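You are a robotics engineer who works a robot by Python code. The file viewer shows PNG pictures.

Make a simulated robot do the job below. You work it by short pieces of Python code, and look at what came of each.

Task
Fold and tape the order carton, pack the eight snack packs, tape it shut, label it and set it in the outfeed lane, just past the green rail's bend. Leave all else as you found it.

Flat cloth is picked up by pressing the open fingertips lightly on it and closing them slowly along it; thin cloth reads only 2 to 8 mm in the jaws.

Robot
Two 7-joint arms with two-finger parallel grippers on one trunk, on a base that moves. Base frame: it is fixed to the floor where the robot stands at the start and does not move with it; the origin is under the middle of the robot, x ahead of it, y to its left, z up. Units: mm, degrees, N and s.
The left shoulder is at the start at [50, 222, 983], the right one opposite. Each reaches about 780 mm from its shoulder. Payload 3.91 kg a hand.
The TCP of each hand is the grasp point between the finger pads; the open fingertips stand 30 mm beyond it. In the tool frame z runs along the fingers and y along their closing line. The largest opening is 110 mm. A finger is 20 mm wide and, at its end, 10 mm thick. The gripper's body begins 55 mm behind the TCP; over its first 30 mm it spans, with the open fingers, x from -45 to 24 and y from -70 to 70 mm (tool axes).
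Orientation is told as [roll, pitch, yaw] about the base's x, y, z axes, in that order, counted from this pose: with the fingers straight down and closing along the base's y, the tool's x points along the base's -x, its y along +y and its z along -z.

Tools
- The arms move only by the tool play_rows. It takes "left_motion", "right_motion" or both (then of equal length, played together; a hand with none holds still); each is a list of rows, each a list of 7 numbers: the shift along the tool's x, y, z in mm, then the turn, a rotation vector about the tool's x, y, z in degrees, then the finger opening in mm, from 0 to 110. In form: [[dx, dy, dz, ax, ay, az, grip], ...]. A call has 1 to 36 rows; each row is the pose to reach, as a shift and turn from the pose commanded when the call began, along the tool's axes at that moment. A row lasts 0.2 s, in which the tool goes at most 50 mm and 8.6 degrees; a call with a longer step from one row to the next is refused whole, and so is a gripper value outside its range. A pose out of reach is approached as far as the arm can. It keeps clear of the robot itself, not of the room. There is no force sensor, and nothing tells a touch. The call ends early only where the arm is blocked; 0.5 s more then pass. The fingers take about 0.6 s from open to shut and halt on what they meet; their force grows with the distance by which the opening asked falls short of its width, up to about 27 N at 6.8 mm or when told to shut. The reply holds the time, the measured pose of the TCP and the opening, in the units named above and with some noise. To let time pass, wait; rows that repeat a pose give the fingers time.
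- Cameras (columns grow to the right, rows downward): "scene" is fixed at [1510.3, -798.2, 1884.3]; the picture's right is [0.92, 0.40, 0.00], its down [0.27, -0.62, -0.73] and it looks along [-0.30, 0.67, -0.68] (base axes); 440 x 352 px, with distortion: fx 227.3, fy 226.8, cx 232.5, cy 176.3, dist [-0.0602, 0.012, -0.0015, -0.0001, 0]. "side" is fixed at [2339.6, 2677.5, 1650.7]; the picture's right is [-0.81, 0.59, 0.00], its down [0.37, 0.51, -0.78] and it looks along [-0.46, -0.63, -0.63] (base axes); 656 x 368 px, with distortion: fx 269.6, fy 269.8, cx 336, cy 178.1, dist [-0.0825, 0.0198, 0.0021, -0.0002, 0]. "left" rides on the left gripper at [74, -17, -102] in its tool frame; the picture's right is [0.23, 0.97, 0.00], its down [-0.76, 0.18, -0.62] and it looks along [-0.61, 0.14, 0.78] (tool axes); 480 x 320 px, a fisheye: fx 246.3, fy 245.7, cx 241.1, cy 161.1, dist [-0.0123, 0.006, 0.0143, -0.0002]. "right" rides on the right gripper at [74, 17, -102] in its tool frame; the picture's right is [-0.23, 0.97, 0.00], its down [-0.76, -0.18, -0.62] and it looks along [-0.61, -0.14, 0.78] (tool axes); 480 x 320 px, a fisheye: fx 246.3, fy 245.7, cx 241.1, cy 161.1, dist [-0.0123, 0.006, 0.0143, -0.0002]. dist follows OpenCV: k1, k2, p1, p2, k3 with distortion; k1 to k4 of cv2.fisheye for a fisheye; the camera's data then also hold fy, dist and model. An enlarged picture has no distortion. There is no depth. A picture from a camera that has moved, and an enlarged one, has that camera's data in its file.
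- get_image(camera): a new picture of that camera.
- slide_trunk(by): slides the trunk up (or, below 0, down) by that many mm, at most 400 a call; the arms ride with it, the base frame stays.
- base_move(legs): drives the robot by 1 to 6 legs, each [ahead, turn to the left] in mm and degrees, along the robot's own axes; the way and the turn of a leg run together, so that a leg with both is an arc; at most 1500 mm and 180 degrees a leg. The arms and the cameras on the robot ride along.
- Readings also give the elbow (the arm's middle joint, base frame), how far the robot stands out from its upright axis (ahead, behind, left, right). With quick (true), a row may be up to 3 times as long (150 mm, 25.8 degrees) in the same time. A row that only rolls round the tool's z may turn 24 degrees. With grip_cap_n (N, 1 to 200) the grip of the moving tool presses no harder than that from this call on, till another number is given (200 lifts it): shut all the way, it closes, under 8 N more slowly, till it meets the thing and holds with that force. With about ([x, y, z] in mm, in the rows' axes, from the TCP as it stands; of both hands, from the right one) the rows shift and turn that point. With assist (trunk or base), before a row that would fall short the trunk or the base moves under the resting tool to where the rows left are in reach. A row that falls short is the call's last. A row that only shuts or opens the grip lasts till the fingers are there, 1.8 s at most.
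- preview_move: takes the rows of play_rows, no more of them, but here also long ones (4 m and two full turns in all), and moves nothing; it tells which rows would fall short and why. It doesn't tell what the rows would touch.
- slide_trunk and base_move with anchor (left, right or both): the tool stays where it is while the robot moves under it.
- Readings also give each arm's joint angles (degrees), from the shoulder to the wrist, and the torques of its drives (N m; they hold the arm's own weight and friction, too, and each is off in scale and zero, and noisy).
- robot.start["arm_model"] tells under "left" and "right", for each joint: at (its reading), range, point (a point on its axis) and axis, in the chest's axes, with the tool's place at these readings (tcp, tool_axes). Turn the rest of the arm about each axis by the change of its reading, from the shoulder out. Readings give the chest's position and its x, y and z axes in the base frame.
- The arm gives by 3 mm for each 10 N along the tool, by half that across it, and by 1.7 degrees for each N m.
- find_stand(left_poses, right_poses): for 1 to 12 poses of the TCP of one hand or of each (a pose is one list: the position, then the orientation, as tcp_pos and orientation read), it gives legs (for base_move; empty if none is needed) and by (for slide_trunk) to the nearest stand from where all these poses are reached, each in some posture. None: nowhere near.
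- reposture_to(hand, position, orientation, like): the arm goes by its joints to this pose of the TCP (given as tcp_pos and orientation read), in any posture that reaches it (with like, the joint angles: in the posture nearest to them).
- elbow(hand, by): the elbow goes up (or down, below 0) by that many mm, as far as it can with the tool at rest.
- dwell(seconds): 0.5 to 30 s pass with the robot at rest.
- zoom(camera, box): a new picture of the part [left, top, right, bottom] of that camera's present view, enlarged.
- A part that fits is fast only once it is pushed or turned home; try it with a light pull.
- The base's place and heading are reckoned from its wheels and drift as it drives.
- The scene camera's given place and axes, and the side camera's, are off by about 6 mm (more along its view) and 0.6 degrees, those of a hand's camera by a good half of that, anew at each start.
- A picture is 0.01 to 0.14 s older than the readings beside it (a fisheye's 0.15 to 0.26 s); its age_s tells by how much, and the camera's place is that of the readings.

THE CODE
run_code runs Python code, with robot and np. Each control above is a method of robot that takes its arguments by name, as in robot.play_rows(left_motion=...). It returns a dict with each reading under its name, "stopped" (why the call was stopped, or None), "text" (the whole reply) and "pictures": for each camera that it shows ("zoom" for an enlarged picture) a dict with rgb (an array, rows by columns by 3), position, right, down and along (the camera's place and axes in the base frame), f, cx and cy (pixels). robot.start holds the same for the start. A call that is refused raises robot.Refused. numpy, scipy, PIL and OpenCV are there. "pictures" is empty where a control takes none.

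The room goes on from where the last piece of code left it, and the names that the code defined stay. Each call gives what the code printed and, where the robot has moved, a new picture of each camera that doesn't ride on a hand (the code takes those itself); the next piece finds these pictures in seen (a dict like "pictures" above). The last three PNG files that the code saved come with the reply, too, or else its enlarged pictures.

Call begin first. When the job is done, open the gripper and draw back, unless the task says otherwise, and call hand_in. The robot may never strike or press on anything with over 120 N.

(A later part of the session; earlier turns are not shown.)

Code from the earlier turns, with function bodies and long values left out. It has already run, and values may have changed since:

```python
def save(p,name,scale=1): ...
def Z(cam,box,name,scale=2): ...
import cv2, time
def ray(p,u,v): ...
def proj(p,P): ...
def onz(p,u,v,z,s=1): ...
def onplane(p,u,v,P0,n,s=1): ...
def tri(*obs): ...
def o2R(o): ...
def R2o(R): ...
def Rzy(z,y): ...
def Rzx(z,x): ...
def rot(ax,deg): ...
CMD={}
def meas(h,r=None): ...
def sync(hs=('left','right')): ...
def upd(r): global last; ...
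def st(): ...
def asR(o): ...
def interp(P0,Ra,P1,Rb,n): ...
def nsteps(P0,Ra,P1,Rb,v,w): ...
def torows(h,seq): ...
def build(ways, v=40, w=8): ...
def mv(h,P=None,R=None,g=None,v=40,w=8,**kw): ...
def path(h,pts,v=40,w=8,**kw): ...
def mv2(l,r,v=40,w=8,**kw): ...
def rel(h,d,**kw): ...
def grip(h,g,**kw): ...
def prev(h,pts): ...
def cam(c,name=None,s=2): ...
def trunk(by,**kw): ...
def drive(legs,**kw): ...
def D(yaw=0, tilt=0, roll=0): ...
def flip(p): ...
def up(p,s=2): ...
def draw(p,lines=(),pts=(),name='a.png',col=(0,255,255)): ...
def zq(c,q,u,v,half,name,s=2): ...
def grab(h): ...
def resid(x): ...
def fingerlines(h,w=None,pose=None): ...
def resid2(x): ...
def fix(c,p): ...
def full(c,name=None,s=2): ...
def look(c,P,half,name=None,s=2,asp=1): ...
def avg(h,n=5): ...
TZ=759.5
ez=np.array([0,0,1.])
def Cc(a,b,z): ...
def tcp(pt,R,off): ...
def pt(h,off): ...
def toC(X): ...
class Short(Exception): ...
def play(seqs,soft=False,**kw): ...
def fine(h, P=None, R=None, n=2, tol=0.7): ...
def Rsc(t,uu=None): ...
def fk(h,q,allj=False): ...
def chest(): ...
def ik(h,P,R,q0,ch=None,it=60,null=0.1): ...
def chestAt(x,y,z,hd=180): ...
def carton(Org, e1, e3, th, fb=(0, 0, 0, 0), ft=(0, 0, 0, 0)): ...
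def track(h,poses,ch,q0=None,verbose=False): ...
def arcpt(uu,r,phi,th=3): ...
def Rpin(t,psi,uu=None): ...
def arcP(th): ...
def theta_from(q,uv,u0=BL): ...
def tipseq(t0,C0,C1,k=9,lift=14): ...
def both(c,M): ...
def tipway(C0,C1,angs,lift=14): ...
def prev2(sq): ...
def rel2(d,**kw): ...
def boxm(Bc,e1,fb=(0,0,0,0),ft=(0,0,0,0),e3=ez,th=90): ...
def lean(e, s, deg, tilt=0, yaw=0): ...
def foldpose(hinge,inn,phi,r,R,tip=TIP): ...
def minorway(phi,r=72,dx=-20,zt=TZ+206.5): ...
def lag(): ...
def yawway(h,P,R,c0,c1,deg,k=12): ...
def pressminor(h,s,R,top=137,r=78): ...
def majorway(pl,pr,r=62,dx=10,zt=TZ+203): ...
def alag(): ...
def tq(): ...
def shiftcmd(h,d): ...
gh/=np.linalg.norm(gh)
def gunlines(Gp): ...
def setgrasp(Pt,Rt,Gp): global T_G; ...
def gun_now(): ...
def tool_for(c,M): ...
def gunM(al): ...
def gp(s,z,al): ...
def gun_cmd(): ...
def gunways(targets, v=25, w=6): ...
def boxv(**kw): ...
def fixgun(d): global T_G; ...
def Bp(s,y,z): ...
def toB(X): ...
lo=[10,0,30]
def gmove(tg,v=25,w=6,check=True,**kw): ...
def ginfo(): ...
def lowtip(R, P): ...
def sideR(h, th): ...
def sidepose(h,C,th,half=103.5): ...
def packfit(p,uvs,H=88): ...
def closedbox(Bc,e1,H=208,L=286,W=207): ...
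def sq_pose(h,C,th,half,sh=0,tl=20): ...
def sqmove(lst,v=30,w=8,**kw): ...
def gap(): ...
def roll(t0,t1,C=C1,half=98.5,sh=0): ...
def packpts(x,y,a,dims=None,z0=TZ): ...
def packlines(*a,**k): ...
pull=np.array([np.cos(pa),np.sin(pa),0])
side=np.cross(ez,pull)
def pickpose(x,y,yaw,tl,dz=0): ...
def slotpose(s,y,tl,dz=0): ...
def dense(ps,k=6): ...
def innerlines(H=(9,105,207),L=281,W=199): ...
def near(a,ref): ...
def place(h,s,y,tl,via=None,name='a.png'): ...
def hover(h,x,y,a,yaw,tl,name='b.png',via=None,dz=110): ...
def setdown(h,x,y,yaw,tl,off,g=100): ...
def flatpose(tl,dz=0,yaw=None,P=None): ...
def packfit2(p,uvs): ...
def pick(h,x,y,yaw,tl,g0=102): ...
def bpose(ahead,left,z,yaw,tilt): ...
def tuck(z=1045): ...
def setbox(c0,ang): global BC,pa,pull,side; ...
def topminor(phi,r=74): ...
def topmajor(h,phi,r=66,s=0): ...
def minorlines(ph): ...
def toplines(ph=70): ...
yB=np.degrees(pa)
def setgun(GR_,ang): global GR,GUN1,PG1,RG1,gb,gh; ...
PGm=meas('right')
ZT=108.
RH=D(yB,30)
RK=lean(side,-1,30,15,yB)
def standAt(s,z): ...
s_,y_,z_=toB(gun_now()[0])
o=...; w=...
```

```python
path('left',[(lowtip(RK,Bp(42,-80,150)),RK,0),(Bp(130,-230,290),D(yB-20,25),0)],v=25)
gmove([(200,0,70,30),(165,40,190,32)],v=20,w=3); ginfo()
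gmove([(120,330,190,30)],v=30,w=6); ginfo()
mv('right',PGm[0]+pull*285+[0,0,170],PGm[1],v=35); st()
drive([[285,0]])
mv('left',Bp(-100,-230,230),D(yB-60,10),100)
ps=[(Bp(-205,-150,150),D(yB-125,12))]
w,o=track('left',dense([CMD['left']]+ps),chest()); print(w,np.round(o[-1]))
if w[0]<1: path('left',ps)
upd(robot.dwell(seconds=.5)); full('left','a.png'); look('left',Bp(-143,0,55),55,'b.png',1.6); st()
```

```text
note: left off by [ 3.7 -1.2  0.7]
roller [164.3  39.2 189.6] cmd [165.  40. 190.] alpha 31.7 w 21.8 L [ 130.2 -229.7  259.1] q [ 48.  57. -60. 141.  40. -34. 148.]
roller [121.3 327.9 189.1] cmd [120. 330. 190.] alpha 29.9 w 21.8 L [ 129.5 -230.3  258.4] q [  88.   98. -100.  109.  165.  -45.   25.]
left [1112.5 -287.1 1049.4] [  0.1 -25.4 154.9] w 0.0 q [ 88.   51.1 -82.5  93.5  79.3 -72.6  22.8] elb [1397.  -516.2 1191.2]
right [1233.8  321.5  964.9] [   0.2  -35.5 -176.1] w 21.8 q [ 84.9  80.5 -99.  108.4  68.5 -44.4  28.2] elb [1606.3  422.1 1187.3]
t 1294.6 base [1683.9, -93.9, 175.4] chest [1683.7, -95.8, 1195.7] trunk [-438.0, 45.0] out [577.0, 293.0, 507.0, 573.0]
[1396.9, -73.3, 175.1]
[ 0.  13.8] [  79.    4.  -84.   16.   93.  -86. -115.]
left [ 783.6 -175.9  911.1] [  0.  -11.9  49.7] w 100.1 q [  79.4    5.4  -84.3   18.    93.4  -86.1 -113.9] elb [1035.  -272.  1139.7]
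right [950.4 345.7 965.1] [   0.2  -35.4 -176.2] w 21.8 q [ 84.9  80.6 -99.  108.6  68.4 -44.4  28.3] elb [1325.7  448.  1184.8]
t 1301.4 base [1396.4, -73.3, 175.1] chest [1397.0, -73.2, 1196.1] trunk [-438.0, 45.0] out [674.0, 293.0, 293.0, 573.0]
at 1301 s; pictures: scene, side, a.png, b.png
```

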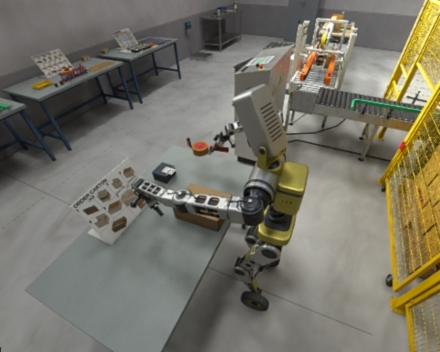

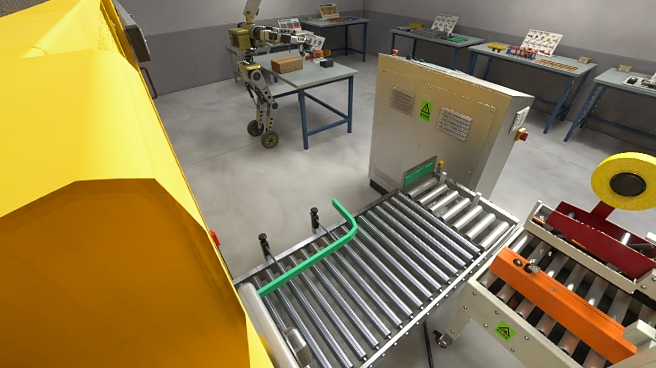

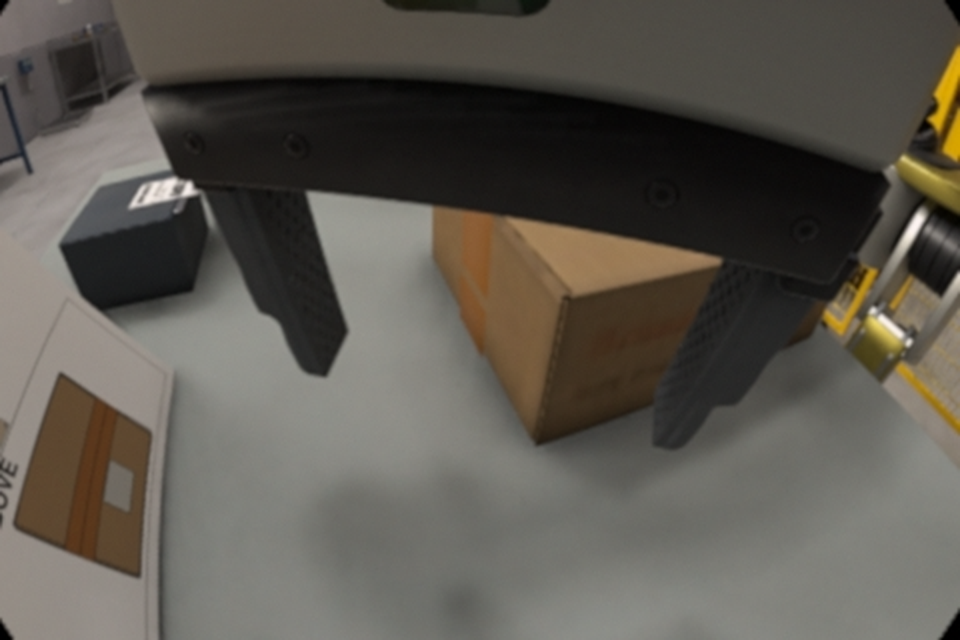

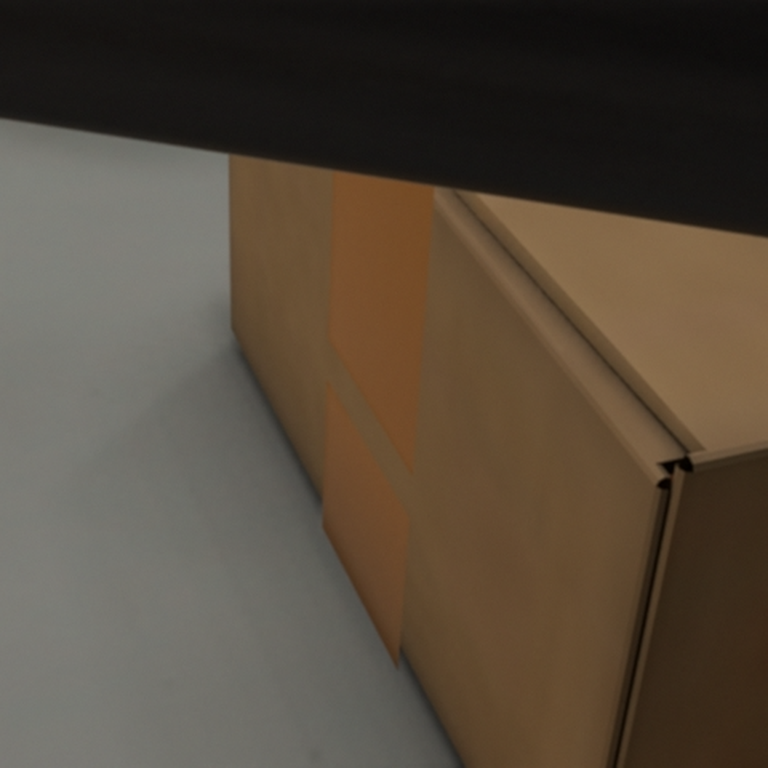

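```python
p=full('left'); print('far wall',toB(onz(p,537,444,TZ)),toB(onz(p,433,254,TZ)),toB(onz(p,570,297,TZ+104)))
pb=look('left',Bp(-143,0,55),55,None,1.6)
for uv in[(332,340),(413,475),(328,381),(410,516),(399,667),(323,524)]: print(uv,toB(onplane(pb,*uv,Bp(-142,0,0),pull)))
path('left',[(Bp(-170,-190,220),D(yB-90,10)),(Bp(-30,-200,240),D(yB-30,20),70),(tcp(Bp(20,0,160),RH,lo),RH,70)]); mv('left',tcp(Bp(20,0,120),RH,lo),v=12)
mv('left',tcp(Bp(20,0,104),RH,lo),v=5); print(lag())
gmove([(-170,150,200,80),(-180,-3,170,91)],v=30,w=6); upd(robot.dwell(seconds=.5)); ginfo()
q=look('left',Bp(-150,0,130),55,None,1.5); draw(q,gunlines(gun_now())+[[Bp(-140,0,109),Bp(0,0,109)],[Bp(-138,-103,108),Bp(-138,103,108)]],name='a.png')
```

```text
far wall [-142.2  -96.2    0. ] [-134.8  111.5    0. ] [-141.2  -94.7  104. ]
(332, 340) [-142.    28.7   47.4]
(413, 475) [-142.   -13.6   43.8]
(328, 381) [-142.    30.2   36.5]
(410, 516) [-142.   -13.7   34.1]
(399, 667) [-142.   -13.9   -5.5]
(323, 524) [-142.    30.3   -2. ]
note: left off by [0.4 1.2 7. ]
{'left': array([0.4, 1.2, 7. ]), 'right': array([0.4, 0. , 0.2])}
roller [-180.8   -3.   169. ] cmd [-180.   -3.  170.] alpha 90.8 w 21.8 L [ 20.1   1.3 111.1] q [ 91.  10. -80.  34. 133. -74. 111.]
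at 1314 s; pictures: scene, side, a.png
```

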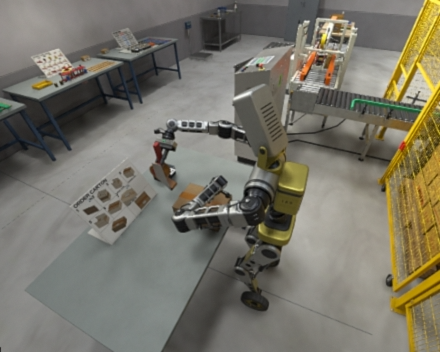

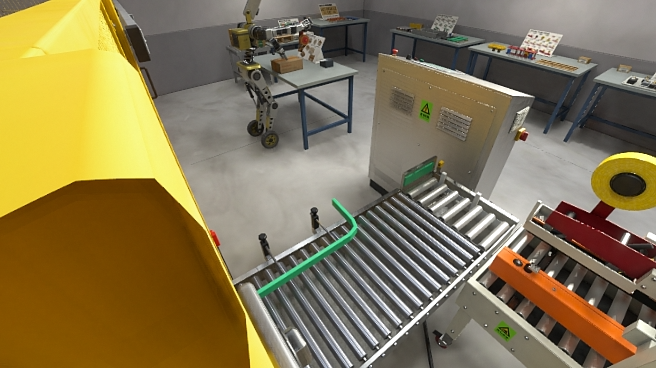

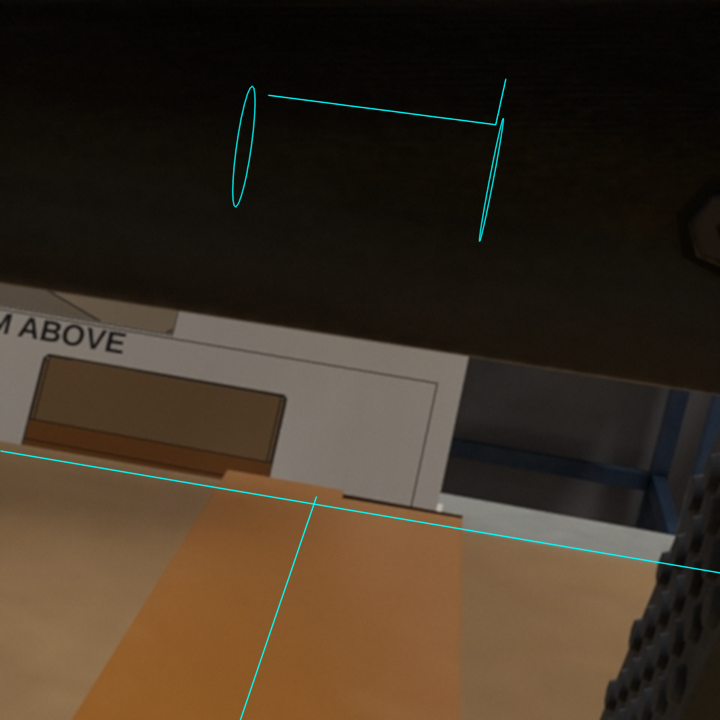

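```python
gmove([(-176,2,100,91),(-170,2,38,91)],v=15); ginfo()
for s in (-156,-150,-145,-142,-139):
    gmove([(s,2,38,91)],v=3,check=False); upd(robot.dwell(seconds=.5)); ginfo(); al=alag()['right']; print(al)
    if abs(al[1])>1.35: break
gmove([(s,2,49,91)],v=2,check=False); ginfo(); gmove([(s,2,60,91)],v=2,check=False); ginfo()
gmove([(-170,2,62,91)],v=4,check=False); ginfo()
look('scene',Bp(-150,0,70),18,'c.png',2,asp=1.25)
gmove([(-178,2,110,91),(-180,2,180,91)],v=10); ginfo()
look('side',Bp(-140,0,130),14,'b.png',1.5,asp=1.7)
```

```text
roller [-171.8    1.6   35.8] cmd [-170.    2.   38.] alpha 90.8 w 21.8 L [ 20.1   1.3 111.1] q [ 77.  11. -80.  37. 131. -66. 101.]
roller [-157.     1.3   37. ] cmd [-156.    2.   38.] alpha 90.9 w 21.8 L [ 20.1   1.3 111.1] q [ 76.  16. -81.  46. 130. -63. 105.]
[0.1 0.1 0. ]
roller [-154.4    0.8   37.1] cmd [-150.    2.   38.] alpha 90.2 w 21.8 L [ 20.1   1.3 111.1] q [ 76.  18. -81.  50. 129. -61. 106.]
[ 0.1  0.8 -0.4]
roller [-153.9   -0.5   36.2] cmd [-145.    2.   38.] alpha 89.3 w 21.8 L [ 20.1   1.3 111.1] q [ 76.  19. -81.  53. 128. -59. 106.]
[ 0.1  1.7 -0.4]
roller [-153.5    2.1   46.3] cmd [-145.    2.   49.] alpha 89.3 w 21.8 L [ 20.1   1.3 111.1] q [ 77.  19. -81.  54. 128. -60. 108.]
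roller [-154.3    3.1   58.3] cmd [-145.    2.   60.] alpha 89.3 w 21.8 L [ 20.1   1.3 111.1] q [ 78.  20. -81.  55. 128. -60. 109.]
roller [-172.1    0.7   61.2] cmd [-170.    2.   62.] alpha 90.8 w 21.8 L [ 20.2   1.3 111.1] q [ 79.  12. -79.  39. 130. -67. 104.]
roller [-181.     0.2  181.1] cmd [-180.    2.  180.] alpha 90.8 w 21.8 L [ 20.2   1.3 111.1] q [ 90.  10. -75.  34. 128. -76. 112.]
at 1329 s; pictures: scene, side, c.png, b.png
```

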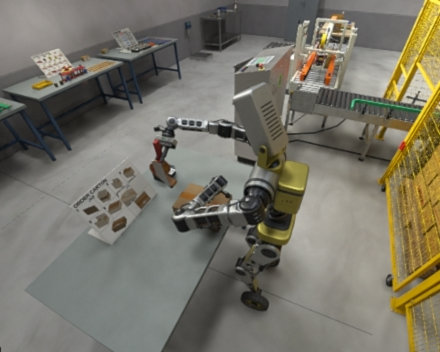

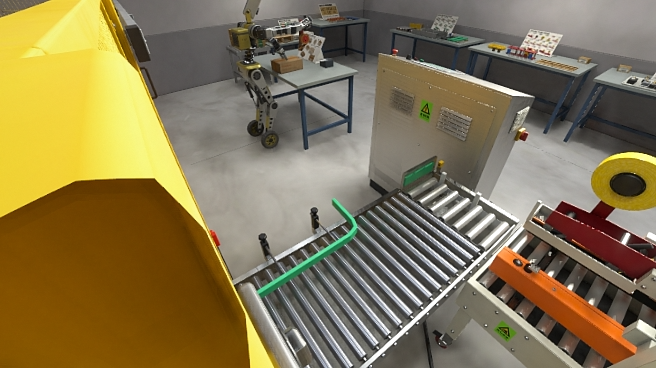

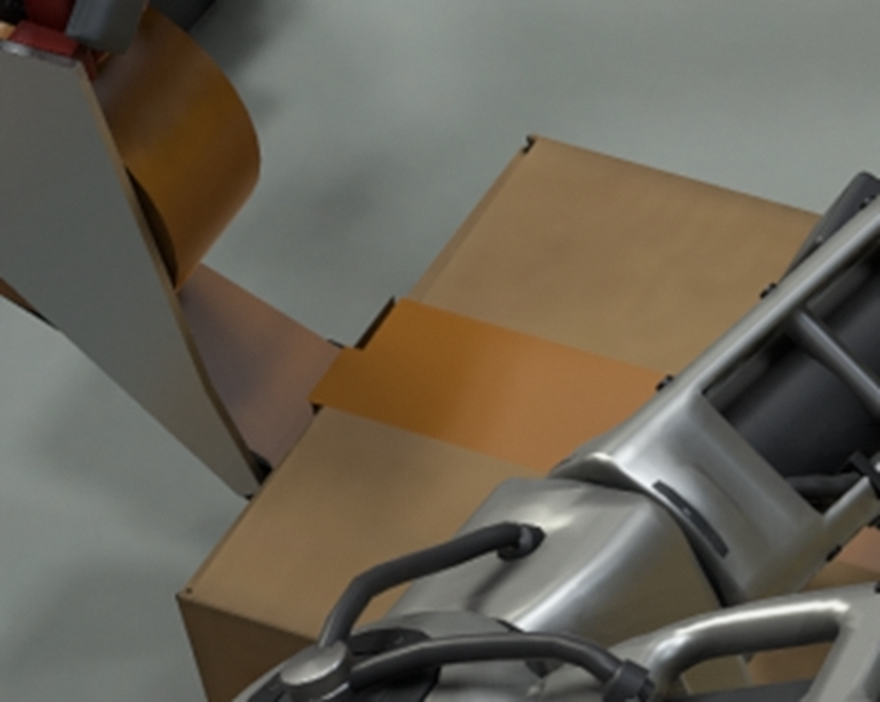

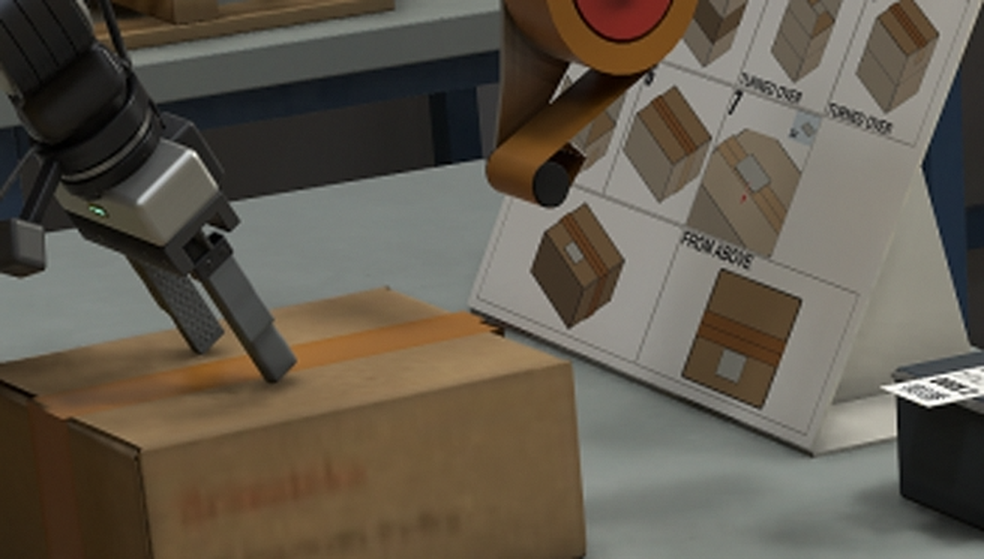

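```python
mv('left',tcp(Bp(20,0,150),RH,lo),v=12); mv('left',Bp(-30,-200,240),D(yB-30,20),100)
gmove([(-160,140,200,80)],v=30,w=6)
PGd=PGm[0]+np.array([-2,4,0.])
cG=PGd+PGm[1]@T_G[0]; MG=PGm[1]@T_G[1]
play({'right':gunways([(cG+[0,0,110],MG)],30,6)})
path('left',[(Bp(-170,-190,220),D(yB-90,10)),(Bp(-200,-145,160),D(yB-125,12))]); upd(robot.dwell(seconds=.5))
look('left',Bp(-143,0,55),55,'b.png',1.6); st()
```

```text
left [ 787.3 -172.8  920.7] [  0.1 -12.2  49.9] w 99.8 q [  79.6    8.   -85.2   24.1   94.4  -85.9 -110.4] elb [1035.  -287.1 1148.8]
right [948.1 351.7 902. ] [   0.2  -34.8 -176.1] w 21.8 q [ 70.4  76.6 -94.8 102.2  61.6 -35.6  30.8] elb [1310.4  444.2 1172.1]
t 1341.9 base [1396.8, -72.0, 175.2] chest [1396.5, -73.1, 1202.0] trunk [-443.0, 39.0] out [671.0, 293.0, 302.0, 567.0]
at 1342 s; pictures: scene, side, b.png
```

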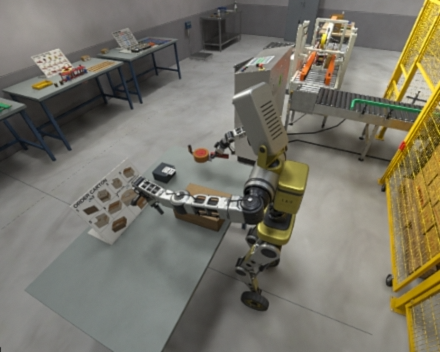

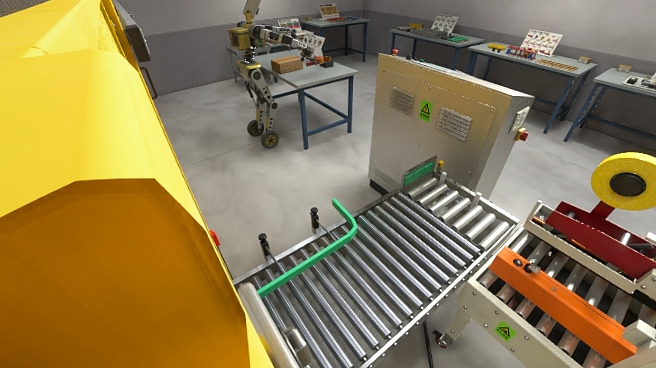

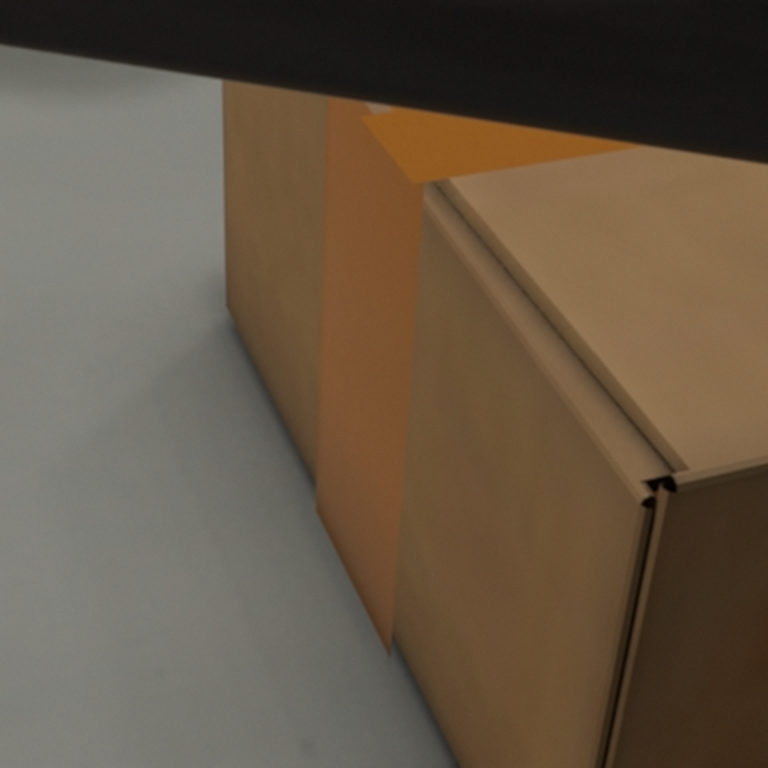

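```python
path('left',[(Bp(-150,-200,240),D(yB-80,10)),(Bp(30,-130,300),D(yB-22,3))])
mv('right',PGd+[0,0,12],PGm[1],v=15); mv('right',PGd+[0,0,0.5],v=4); upd(robot.dwell(seconds=.5)); print(lag(),alag())
grip('right',48); upd(robot.dwell(seconds=.5))
mv('right',PGd-PGm[1][:,2]*70,v=15); mv('right',PGd-PGm[1][:,2]*95+[0,0,30],v=25,g=100); upd(robot.dwell(seconds=.5))
q=look('right',PGd-gh*40,120); draw(q,gunlines(GUN1),name='b.png')
pT=full('left','a.png',2.5)
mv('right',[790,165,980],D(yB,15),100); upd(robot.dwell(seconds=.7))
L1=full('right','c.png',2.5); st()
```

```text
{'left': array([-1.4,  0.4, -0.4]), 'right': array([-1. , -1.4, -1.2])} {'left': array([-0. ,  0.1, -0.1]), 'right': array([ 0.1,  0.1, -0.3])}
right width 48.0
left [1017.7 -176.5 1059.2] [  0.1  -3.1 152.7] w 99.8 q [ 99.   44.2 -89.7 120.7  96.4 -90.6  54.3] elb [1087.8 -462.4 1235.8]
right [786.5 164.8 979.2] [ -0.1 -15.1 174.7] w 100.5 q [ 85.5  24.5 -88.8  58.3  77.9 -75.   35.6] elb [1098.   283.4 1177.5]
t 1355.7 base [1396.8, -72.0, 175.2] chest [1397.4, -72.9, 1198.0] trunk [-443.0, 39.0] out [656.0, 293.0, 474.0, 389.0]
at 1356 s; pictures: scene, side, b.png, a.png, c.png
```

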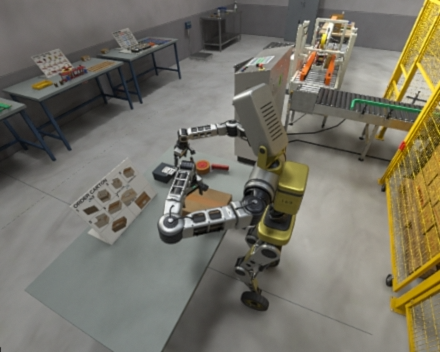

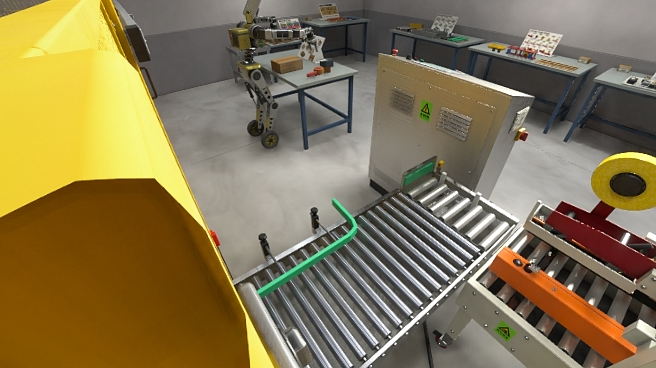

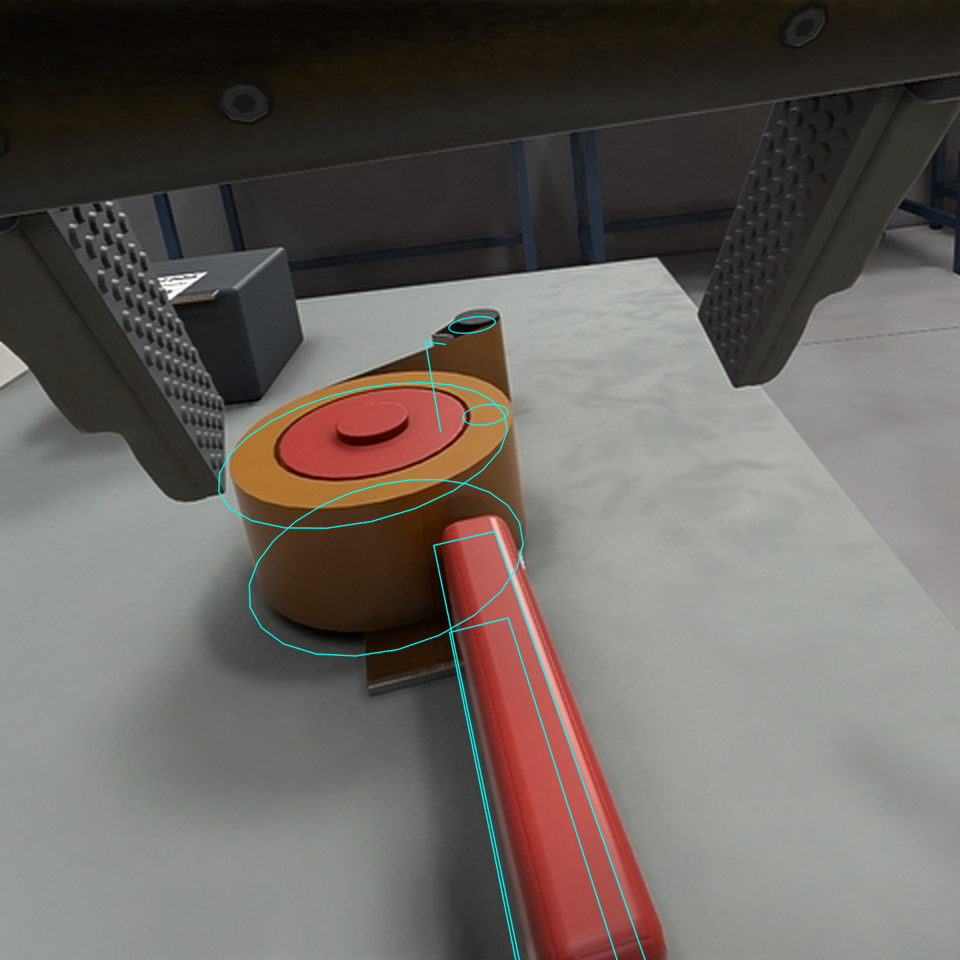

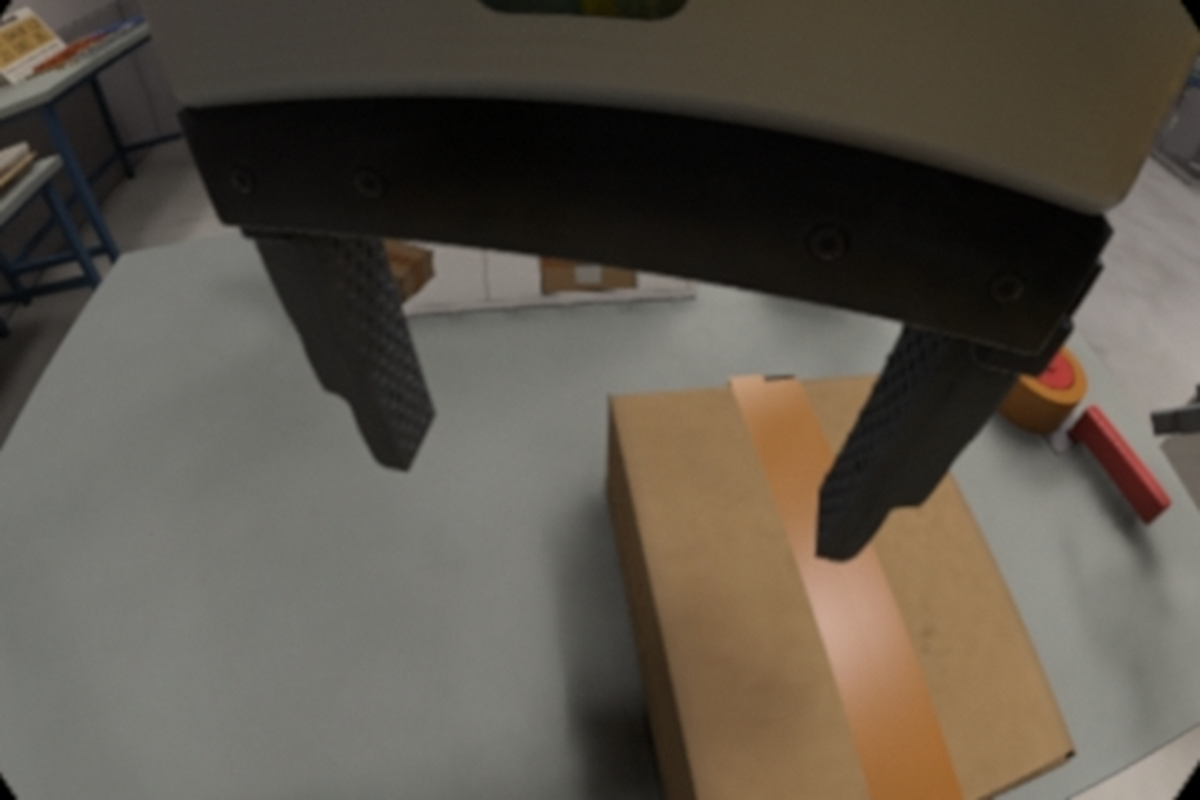

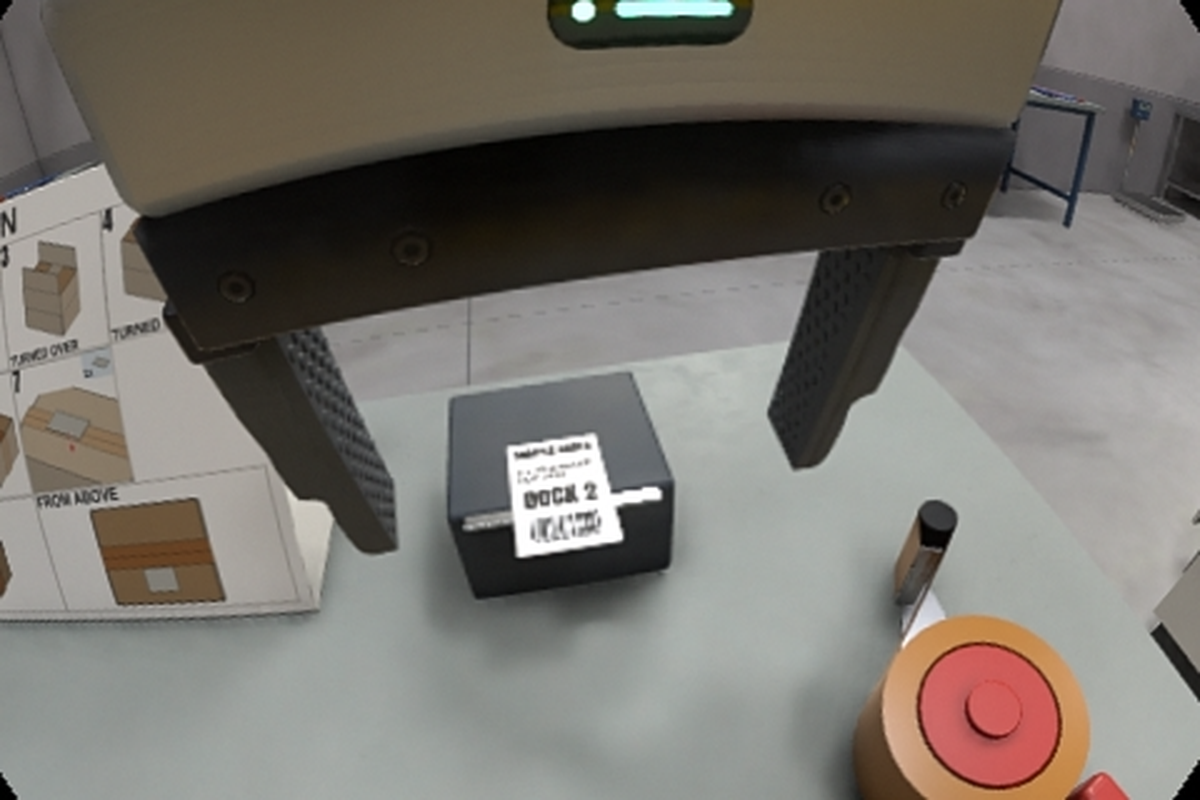

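```python
Hm=cv2.getPerspectiveTransform(np.float32([(637,688),(860,745),(825,1016),(594,921)]),np.float32([(-143,103),(143,103),(143,-103),(-143,-103)]))
print(cv2.perspectiveTransform(np.float32([[(683,860),(748,882),(741,944),(675,920),(618,776),(608,830)]]),Hm))
Pl=onz(L1,563,495,837); print(Pl)
La=look('right',Pl,42,'a.png',2)
mv('right',[790,260,875],D(yB+50,35),100); upd(robot.dwell(seconds=.7))
Lb=look('right',Pl,45,'b.png',2); st()
```

```text
[[[ -42.9  -28.9]
  [  38.9  -28.3]
  [  41.6  -76.1]
  [ -40.5  -77.3]
  [-146.8   21.8]
  [-146.8  -26. ]]]
[674.1 177.2 837. ]
left [1017.7 -176.5 1059.2] [  0.1  -3.1 152.7] w 99.8 q [ 98.6  44.2 -90.1 120.8  95.8 -90.2  54.4] elb [1089.1 -462.8 1234.7]
right [788.6 258.6 874.1] [  -0.2  -34.8 -135.4] w 100.5 q [ 65.   35.  -72.9  43.4 102.9 -53.  -54.8] elb [1146.1  328.9 1099.3]
t 1358.3 base [1396.8, -72.0, 175.2] chest [1397.9, -73.0, 1202.8] trunk [-443.0, 39.0] out [696.0, 293.0, 474.0, 442.0]
at 1358 s; pictures: scene, side, a.png, b.png
```

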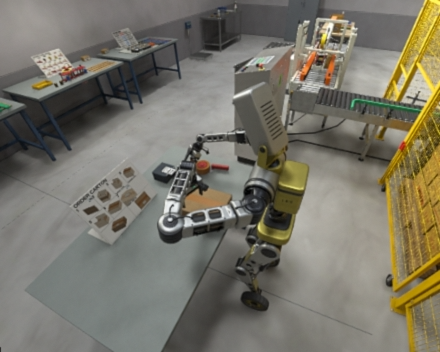

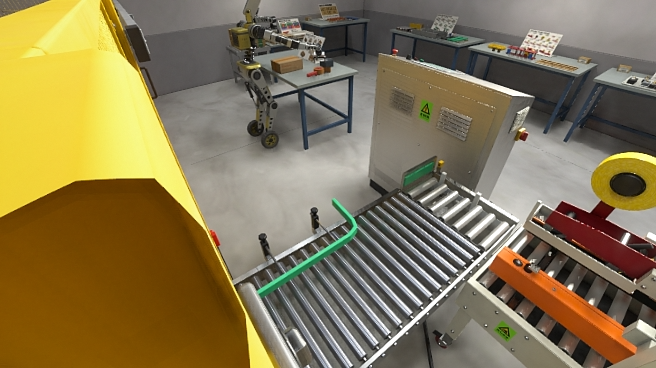

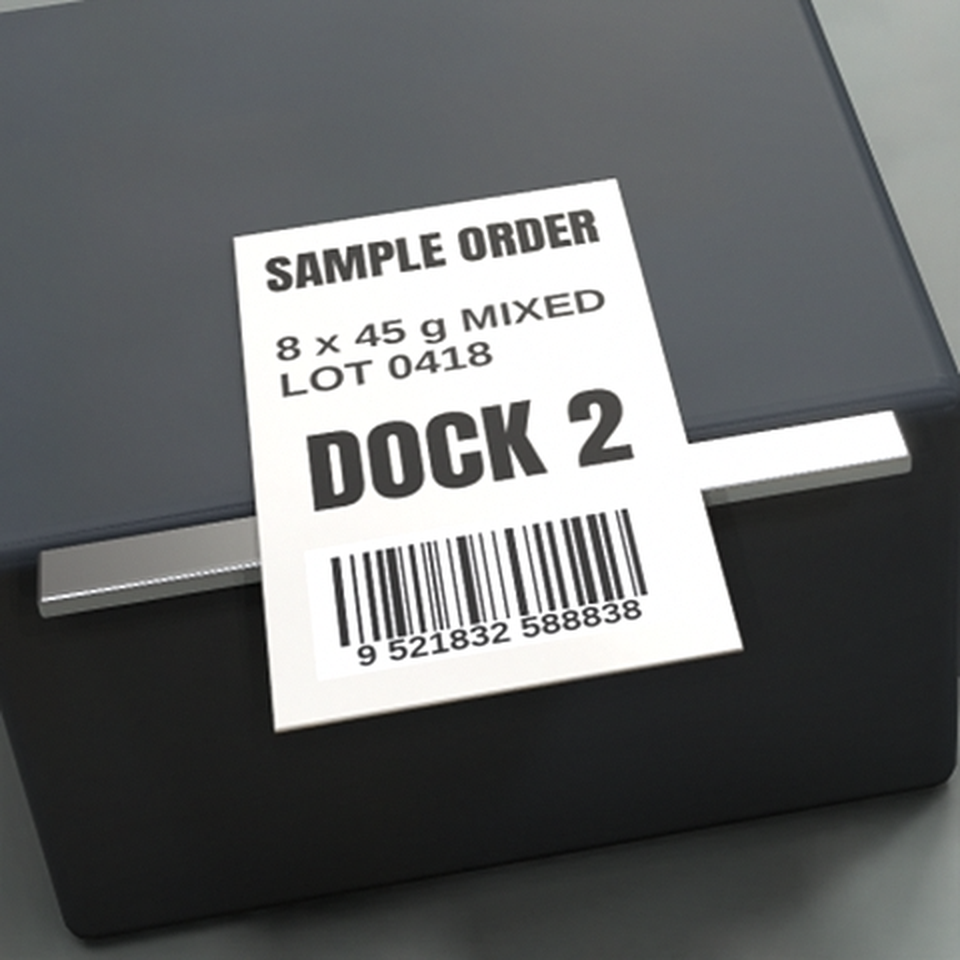

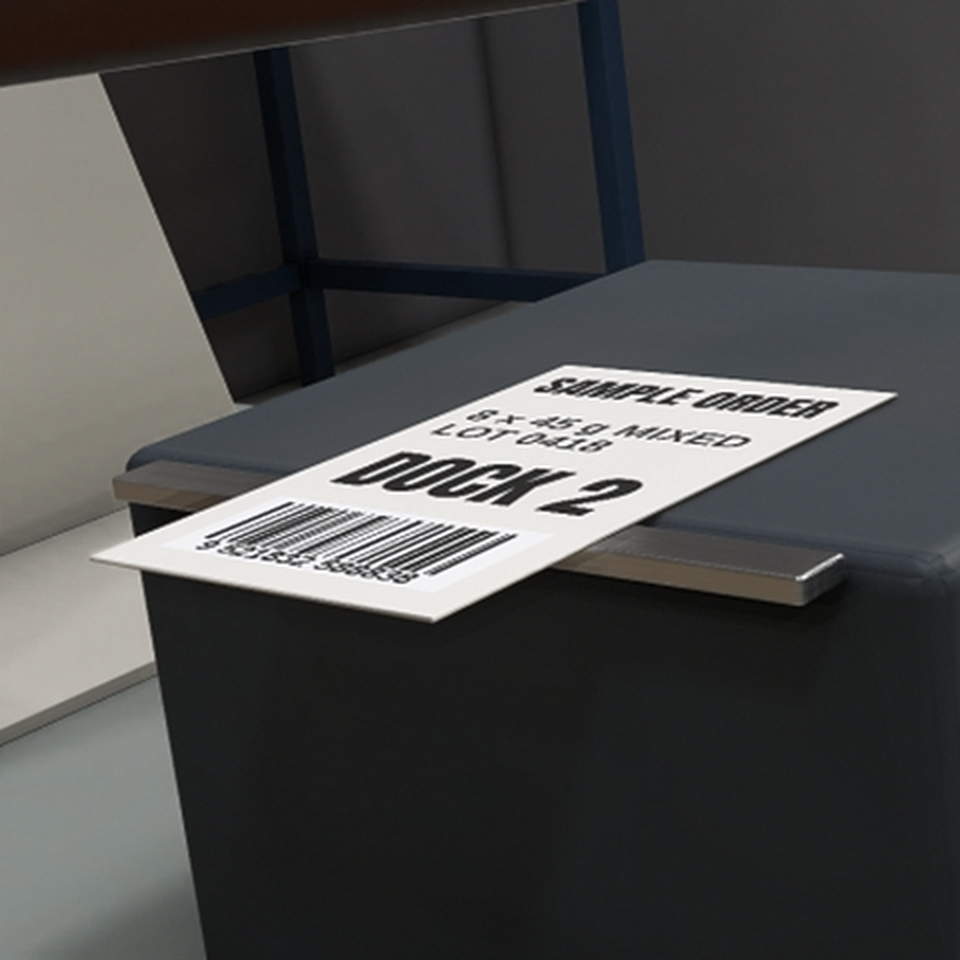

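```python
LC=[]
for nm,a_,b_ in [('farL',(234,237),(551,363)),('farR',(616,178),(897,393)),('nearR',(744,649),(434,619)),('nearL',(274,730),(91,556)),('lipR',(911,458),(802,582)),('lipL',(41,601),(113,480)),('lipRback',(892,410),(845,553))]:
    X,res=tri((La,*a_),(Lb,*b_)); print(nm,X,res); LC.append(X)
print('front bottom',onz(La,80,940,TZ),onz(La,950,785,TZ))
LC=np.array(LC); lab=LC[:4]; print([np.linalg.norm(lab[i]-lab[(i+1)%4]) for i in range(4)])
e=lab[2]+lab[3]-lab[0]-lab[1]; print(np.degrees(np.arctan2(e[1],e[0])),e[2]/2)
Pn=(lab[2]+lab[3])/2; eL=e/np.linalg.norm(e); print('overhang',(Pn-(LC[4]+LC[5])/2)@eL)
```

```text
farL [626.1 157.2 835.9] [0.7, 0.7]
farR [631.1 206.2 834.7] [0.2, 0.2]
nearR [708.8 195.5 834.6] [0.1, 0.1]
nearL [701.6 146.6 834.8] [0.2, 0.2]
lipR [688.7 223.  833.3] [0.1, 0.1]
lipL [674.8 125.9 833.8] [0.1, 0.1]
lipRback [681.2 223.7 833.6] [0.1, 0.1]
front bottom [663.2 118.5 759.5] [680.2 232.5 759.5]
[np.float64(49.26905722662044), np.float64(78.4333474996445), np.float64(49.42762385549198), np.float64(76.24840981948411)]
-7.915316219386042 -0.5999999999999659
overhang 23.68516137661059
at 1358 s; pictures: none, as the robot has not moved
```

```python
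eL[2]=0; eL/=np.linalg.norm(eL); sL=np.cross(ez,eL); Pn[2]=834.3
RLb=Rzx(-eL,sL)
def labgrip(back,dz=0): return (Pn+eL*(30-17+back)+[0,0,dz],RLb)
def labplace(th,s=0,y=52,dz=0):
    a=np.radians(th); z=-pull*np.cos(a)-ez*np.sin(a); R=Rzx(z,side)
    edge=Bp(s-39,y,ZT+1+dz)          # the label's free edge
    return (edge-z*(78-17+30),R)
ps=[(np.array([850,150,960.]),D(yB,50)),labgrip(60,90),labgrip(45),labgrip(0),labgrip(0,8),labgrip(40,90)]
for ch in (chest(),chestAt(1397,-73,1160,175.2)):
    w,o=track('right',dense([CMD['right']]+ps,8),ch); print(w); print(np.round(o[8::8]))
for bx in (1397,1500,1560):
    w,o2=track('right',[labplace(22,dz=40)]*3+[labplace(22)],chestAt(bx,-78,1160,175.2),o[-1]); print(bx,w,np.round(o2[-1]))
```

```text
[3.5 5.8]
[[ 55.  42. -68. 104.  21. -68.  65.]
 [ 53.  31. -87.  75. -44. -56.  28.]
 [ 44.  16. -78.  45. -68. -47.  47.]
 [ 50.  -0. -80.  10. -83. -40.  71.]
 [ 50.   3. -77.  17. -82. -39.  65.]
 [ 41.  25. -62.  69. -56. -43.  19.]]
[ 0.  36.7]
[[ 63.  44. -71. 107.  27. -71.  66.]
 [ 59.  34. -89.  83. -37. -58.  23.]
 [ 46.  23. -77.  60. -58. -48.  35.]
 [ 49.  14. -73.  40. -68. -40.  44.]
 [ 48.  15. -70.  44. -68. -39.  40.]
 [ 44.  29. -62.  78. -46. -45.  10.]]
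1397 [0.  8.3] [ -4.  15. -57. 130. -51. -75. -36.]
1500 [ 0.  23.5] [ 21.  17. -60. 116. -33. -78. -27.]
1560 [ 0.  33.4] [ 34.  18. -63. 105. -24. -75. -21.]
at 1358 s; pictures: none, as the robot has not moved
```

```python
import inspect
st()
print(Pn,eL,sL,RLb)
full('right','a.png',2)
full('scene','b.png',2)
full('side','c.png',2)
```

```text
left [1017.7 -176.5 1059.2] [  0.1  -3.1 152.7] w 99.8 q [ 98.6  44.2 -90.1 120.8  95.8 -90.2  54.4] elb [1089.1 -462.8 1234.7]
right [788.6 258.6 874.1] [  -0.2  -34.8 -135.4] w 100.5 q [ 65.   35.  -72.9  43.4 102.9 -53.  -54.8] elb [1146.1  328.9 1099.3]
t 1358.3 base [1396.8, -72.0, 175.2] chest [1397.9, -73.0, 1202.8] trunk [-443.0, 39.0] out [696.0, 293.0, 474.0, 442.0]
[705.2 171.1 834.3] [ 1.  -0.1  0. ] [ 0.1  1.  -0. ] [[ 0.1  0.  -1. ]
 [ 1.   0.   0.1]
 [ 0.  -1.  -0. ]]
at 1358 s; pictures: a.png, b.png, c.png
```

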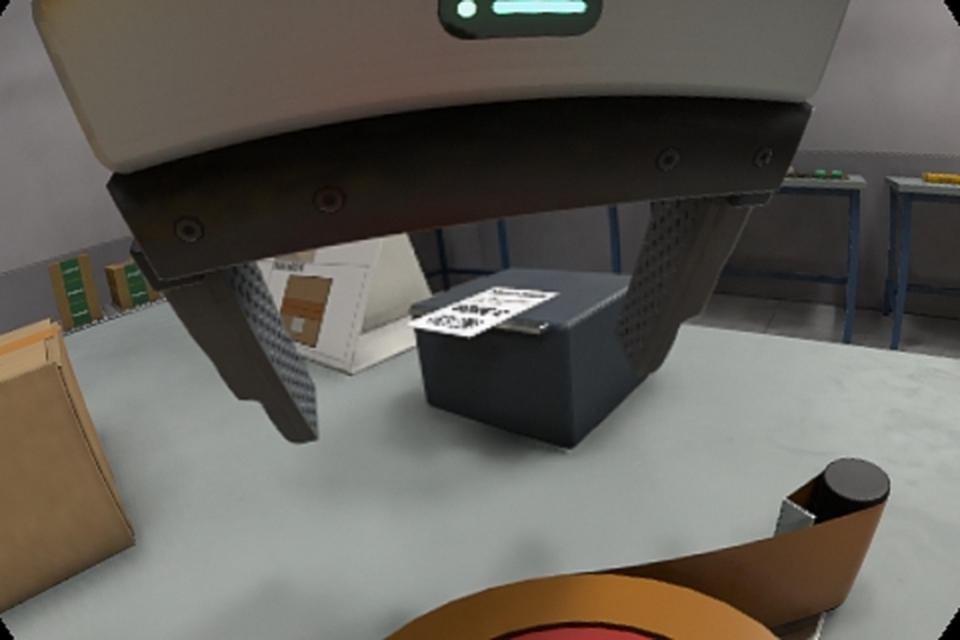

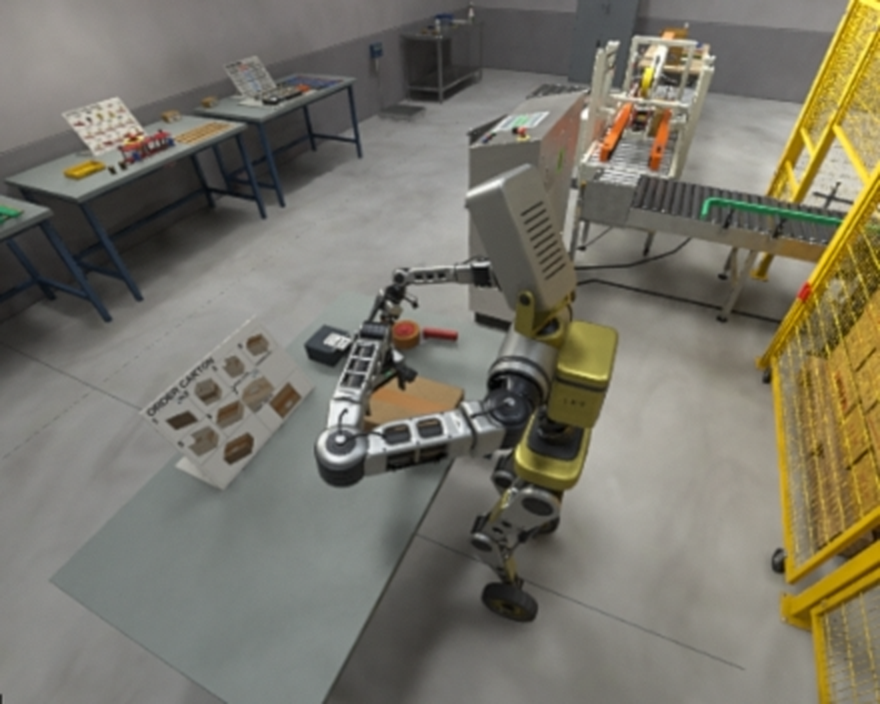

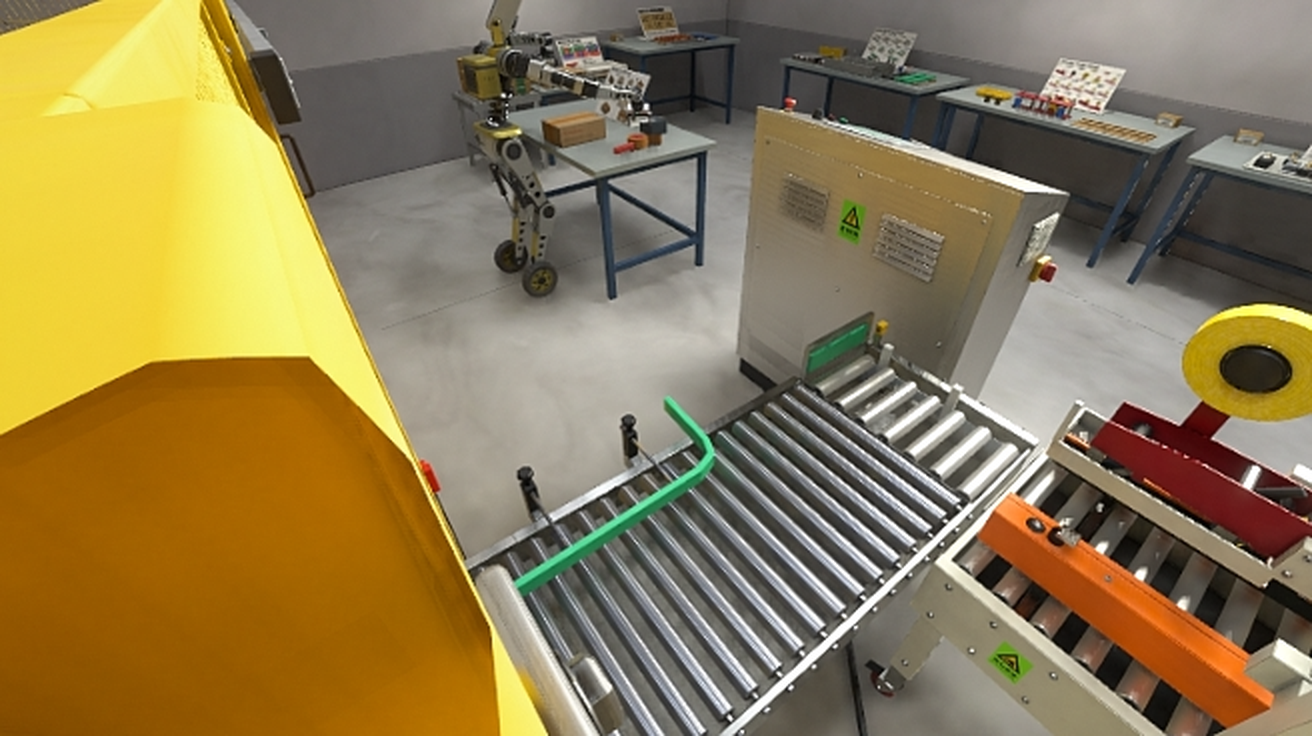

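```python
mv('right',(850,150,960),D(yB+20,50),100)
trunk(-40); st()
p=full('right','a.png',2)
p=full('left','b.png',2)
```

```text
left [1019.  -176.8 1020.9] [  0.1  -3.2 152.8] w 99.8 q [ 97.9  44.2 -89.2 120.8  95.6 -90.8  54.4] elb [1088.3 -462.8 1191.5]
right [850.9 148.5 918.9] [   0.   -50.2 -165. ] w 100.5 q [ 62.6  50.  -77.6 103.1  36.2 -45.5  47.9] elb [1202.4  383.3 1071.8]
t 1360.8 base [1396.8, -72.0, 175.2] chest [1397.1, -72.1, 1162.2] trunk [-403.0, 79.0] out [611.0, 293.0, 474.0, 505.0]
at 1361 s; pictures: scene, side, a.png, b.png
```

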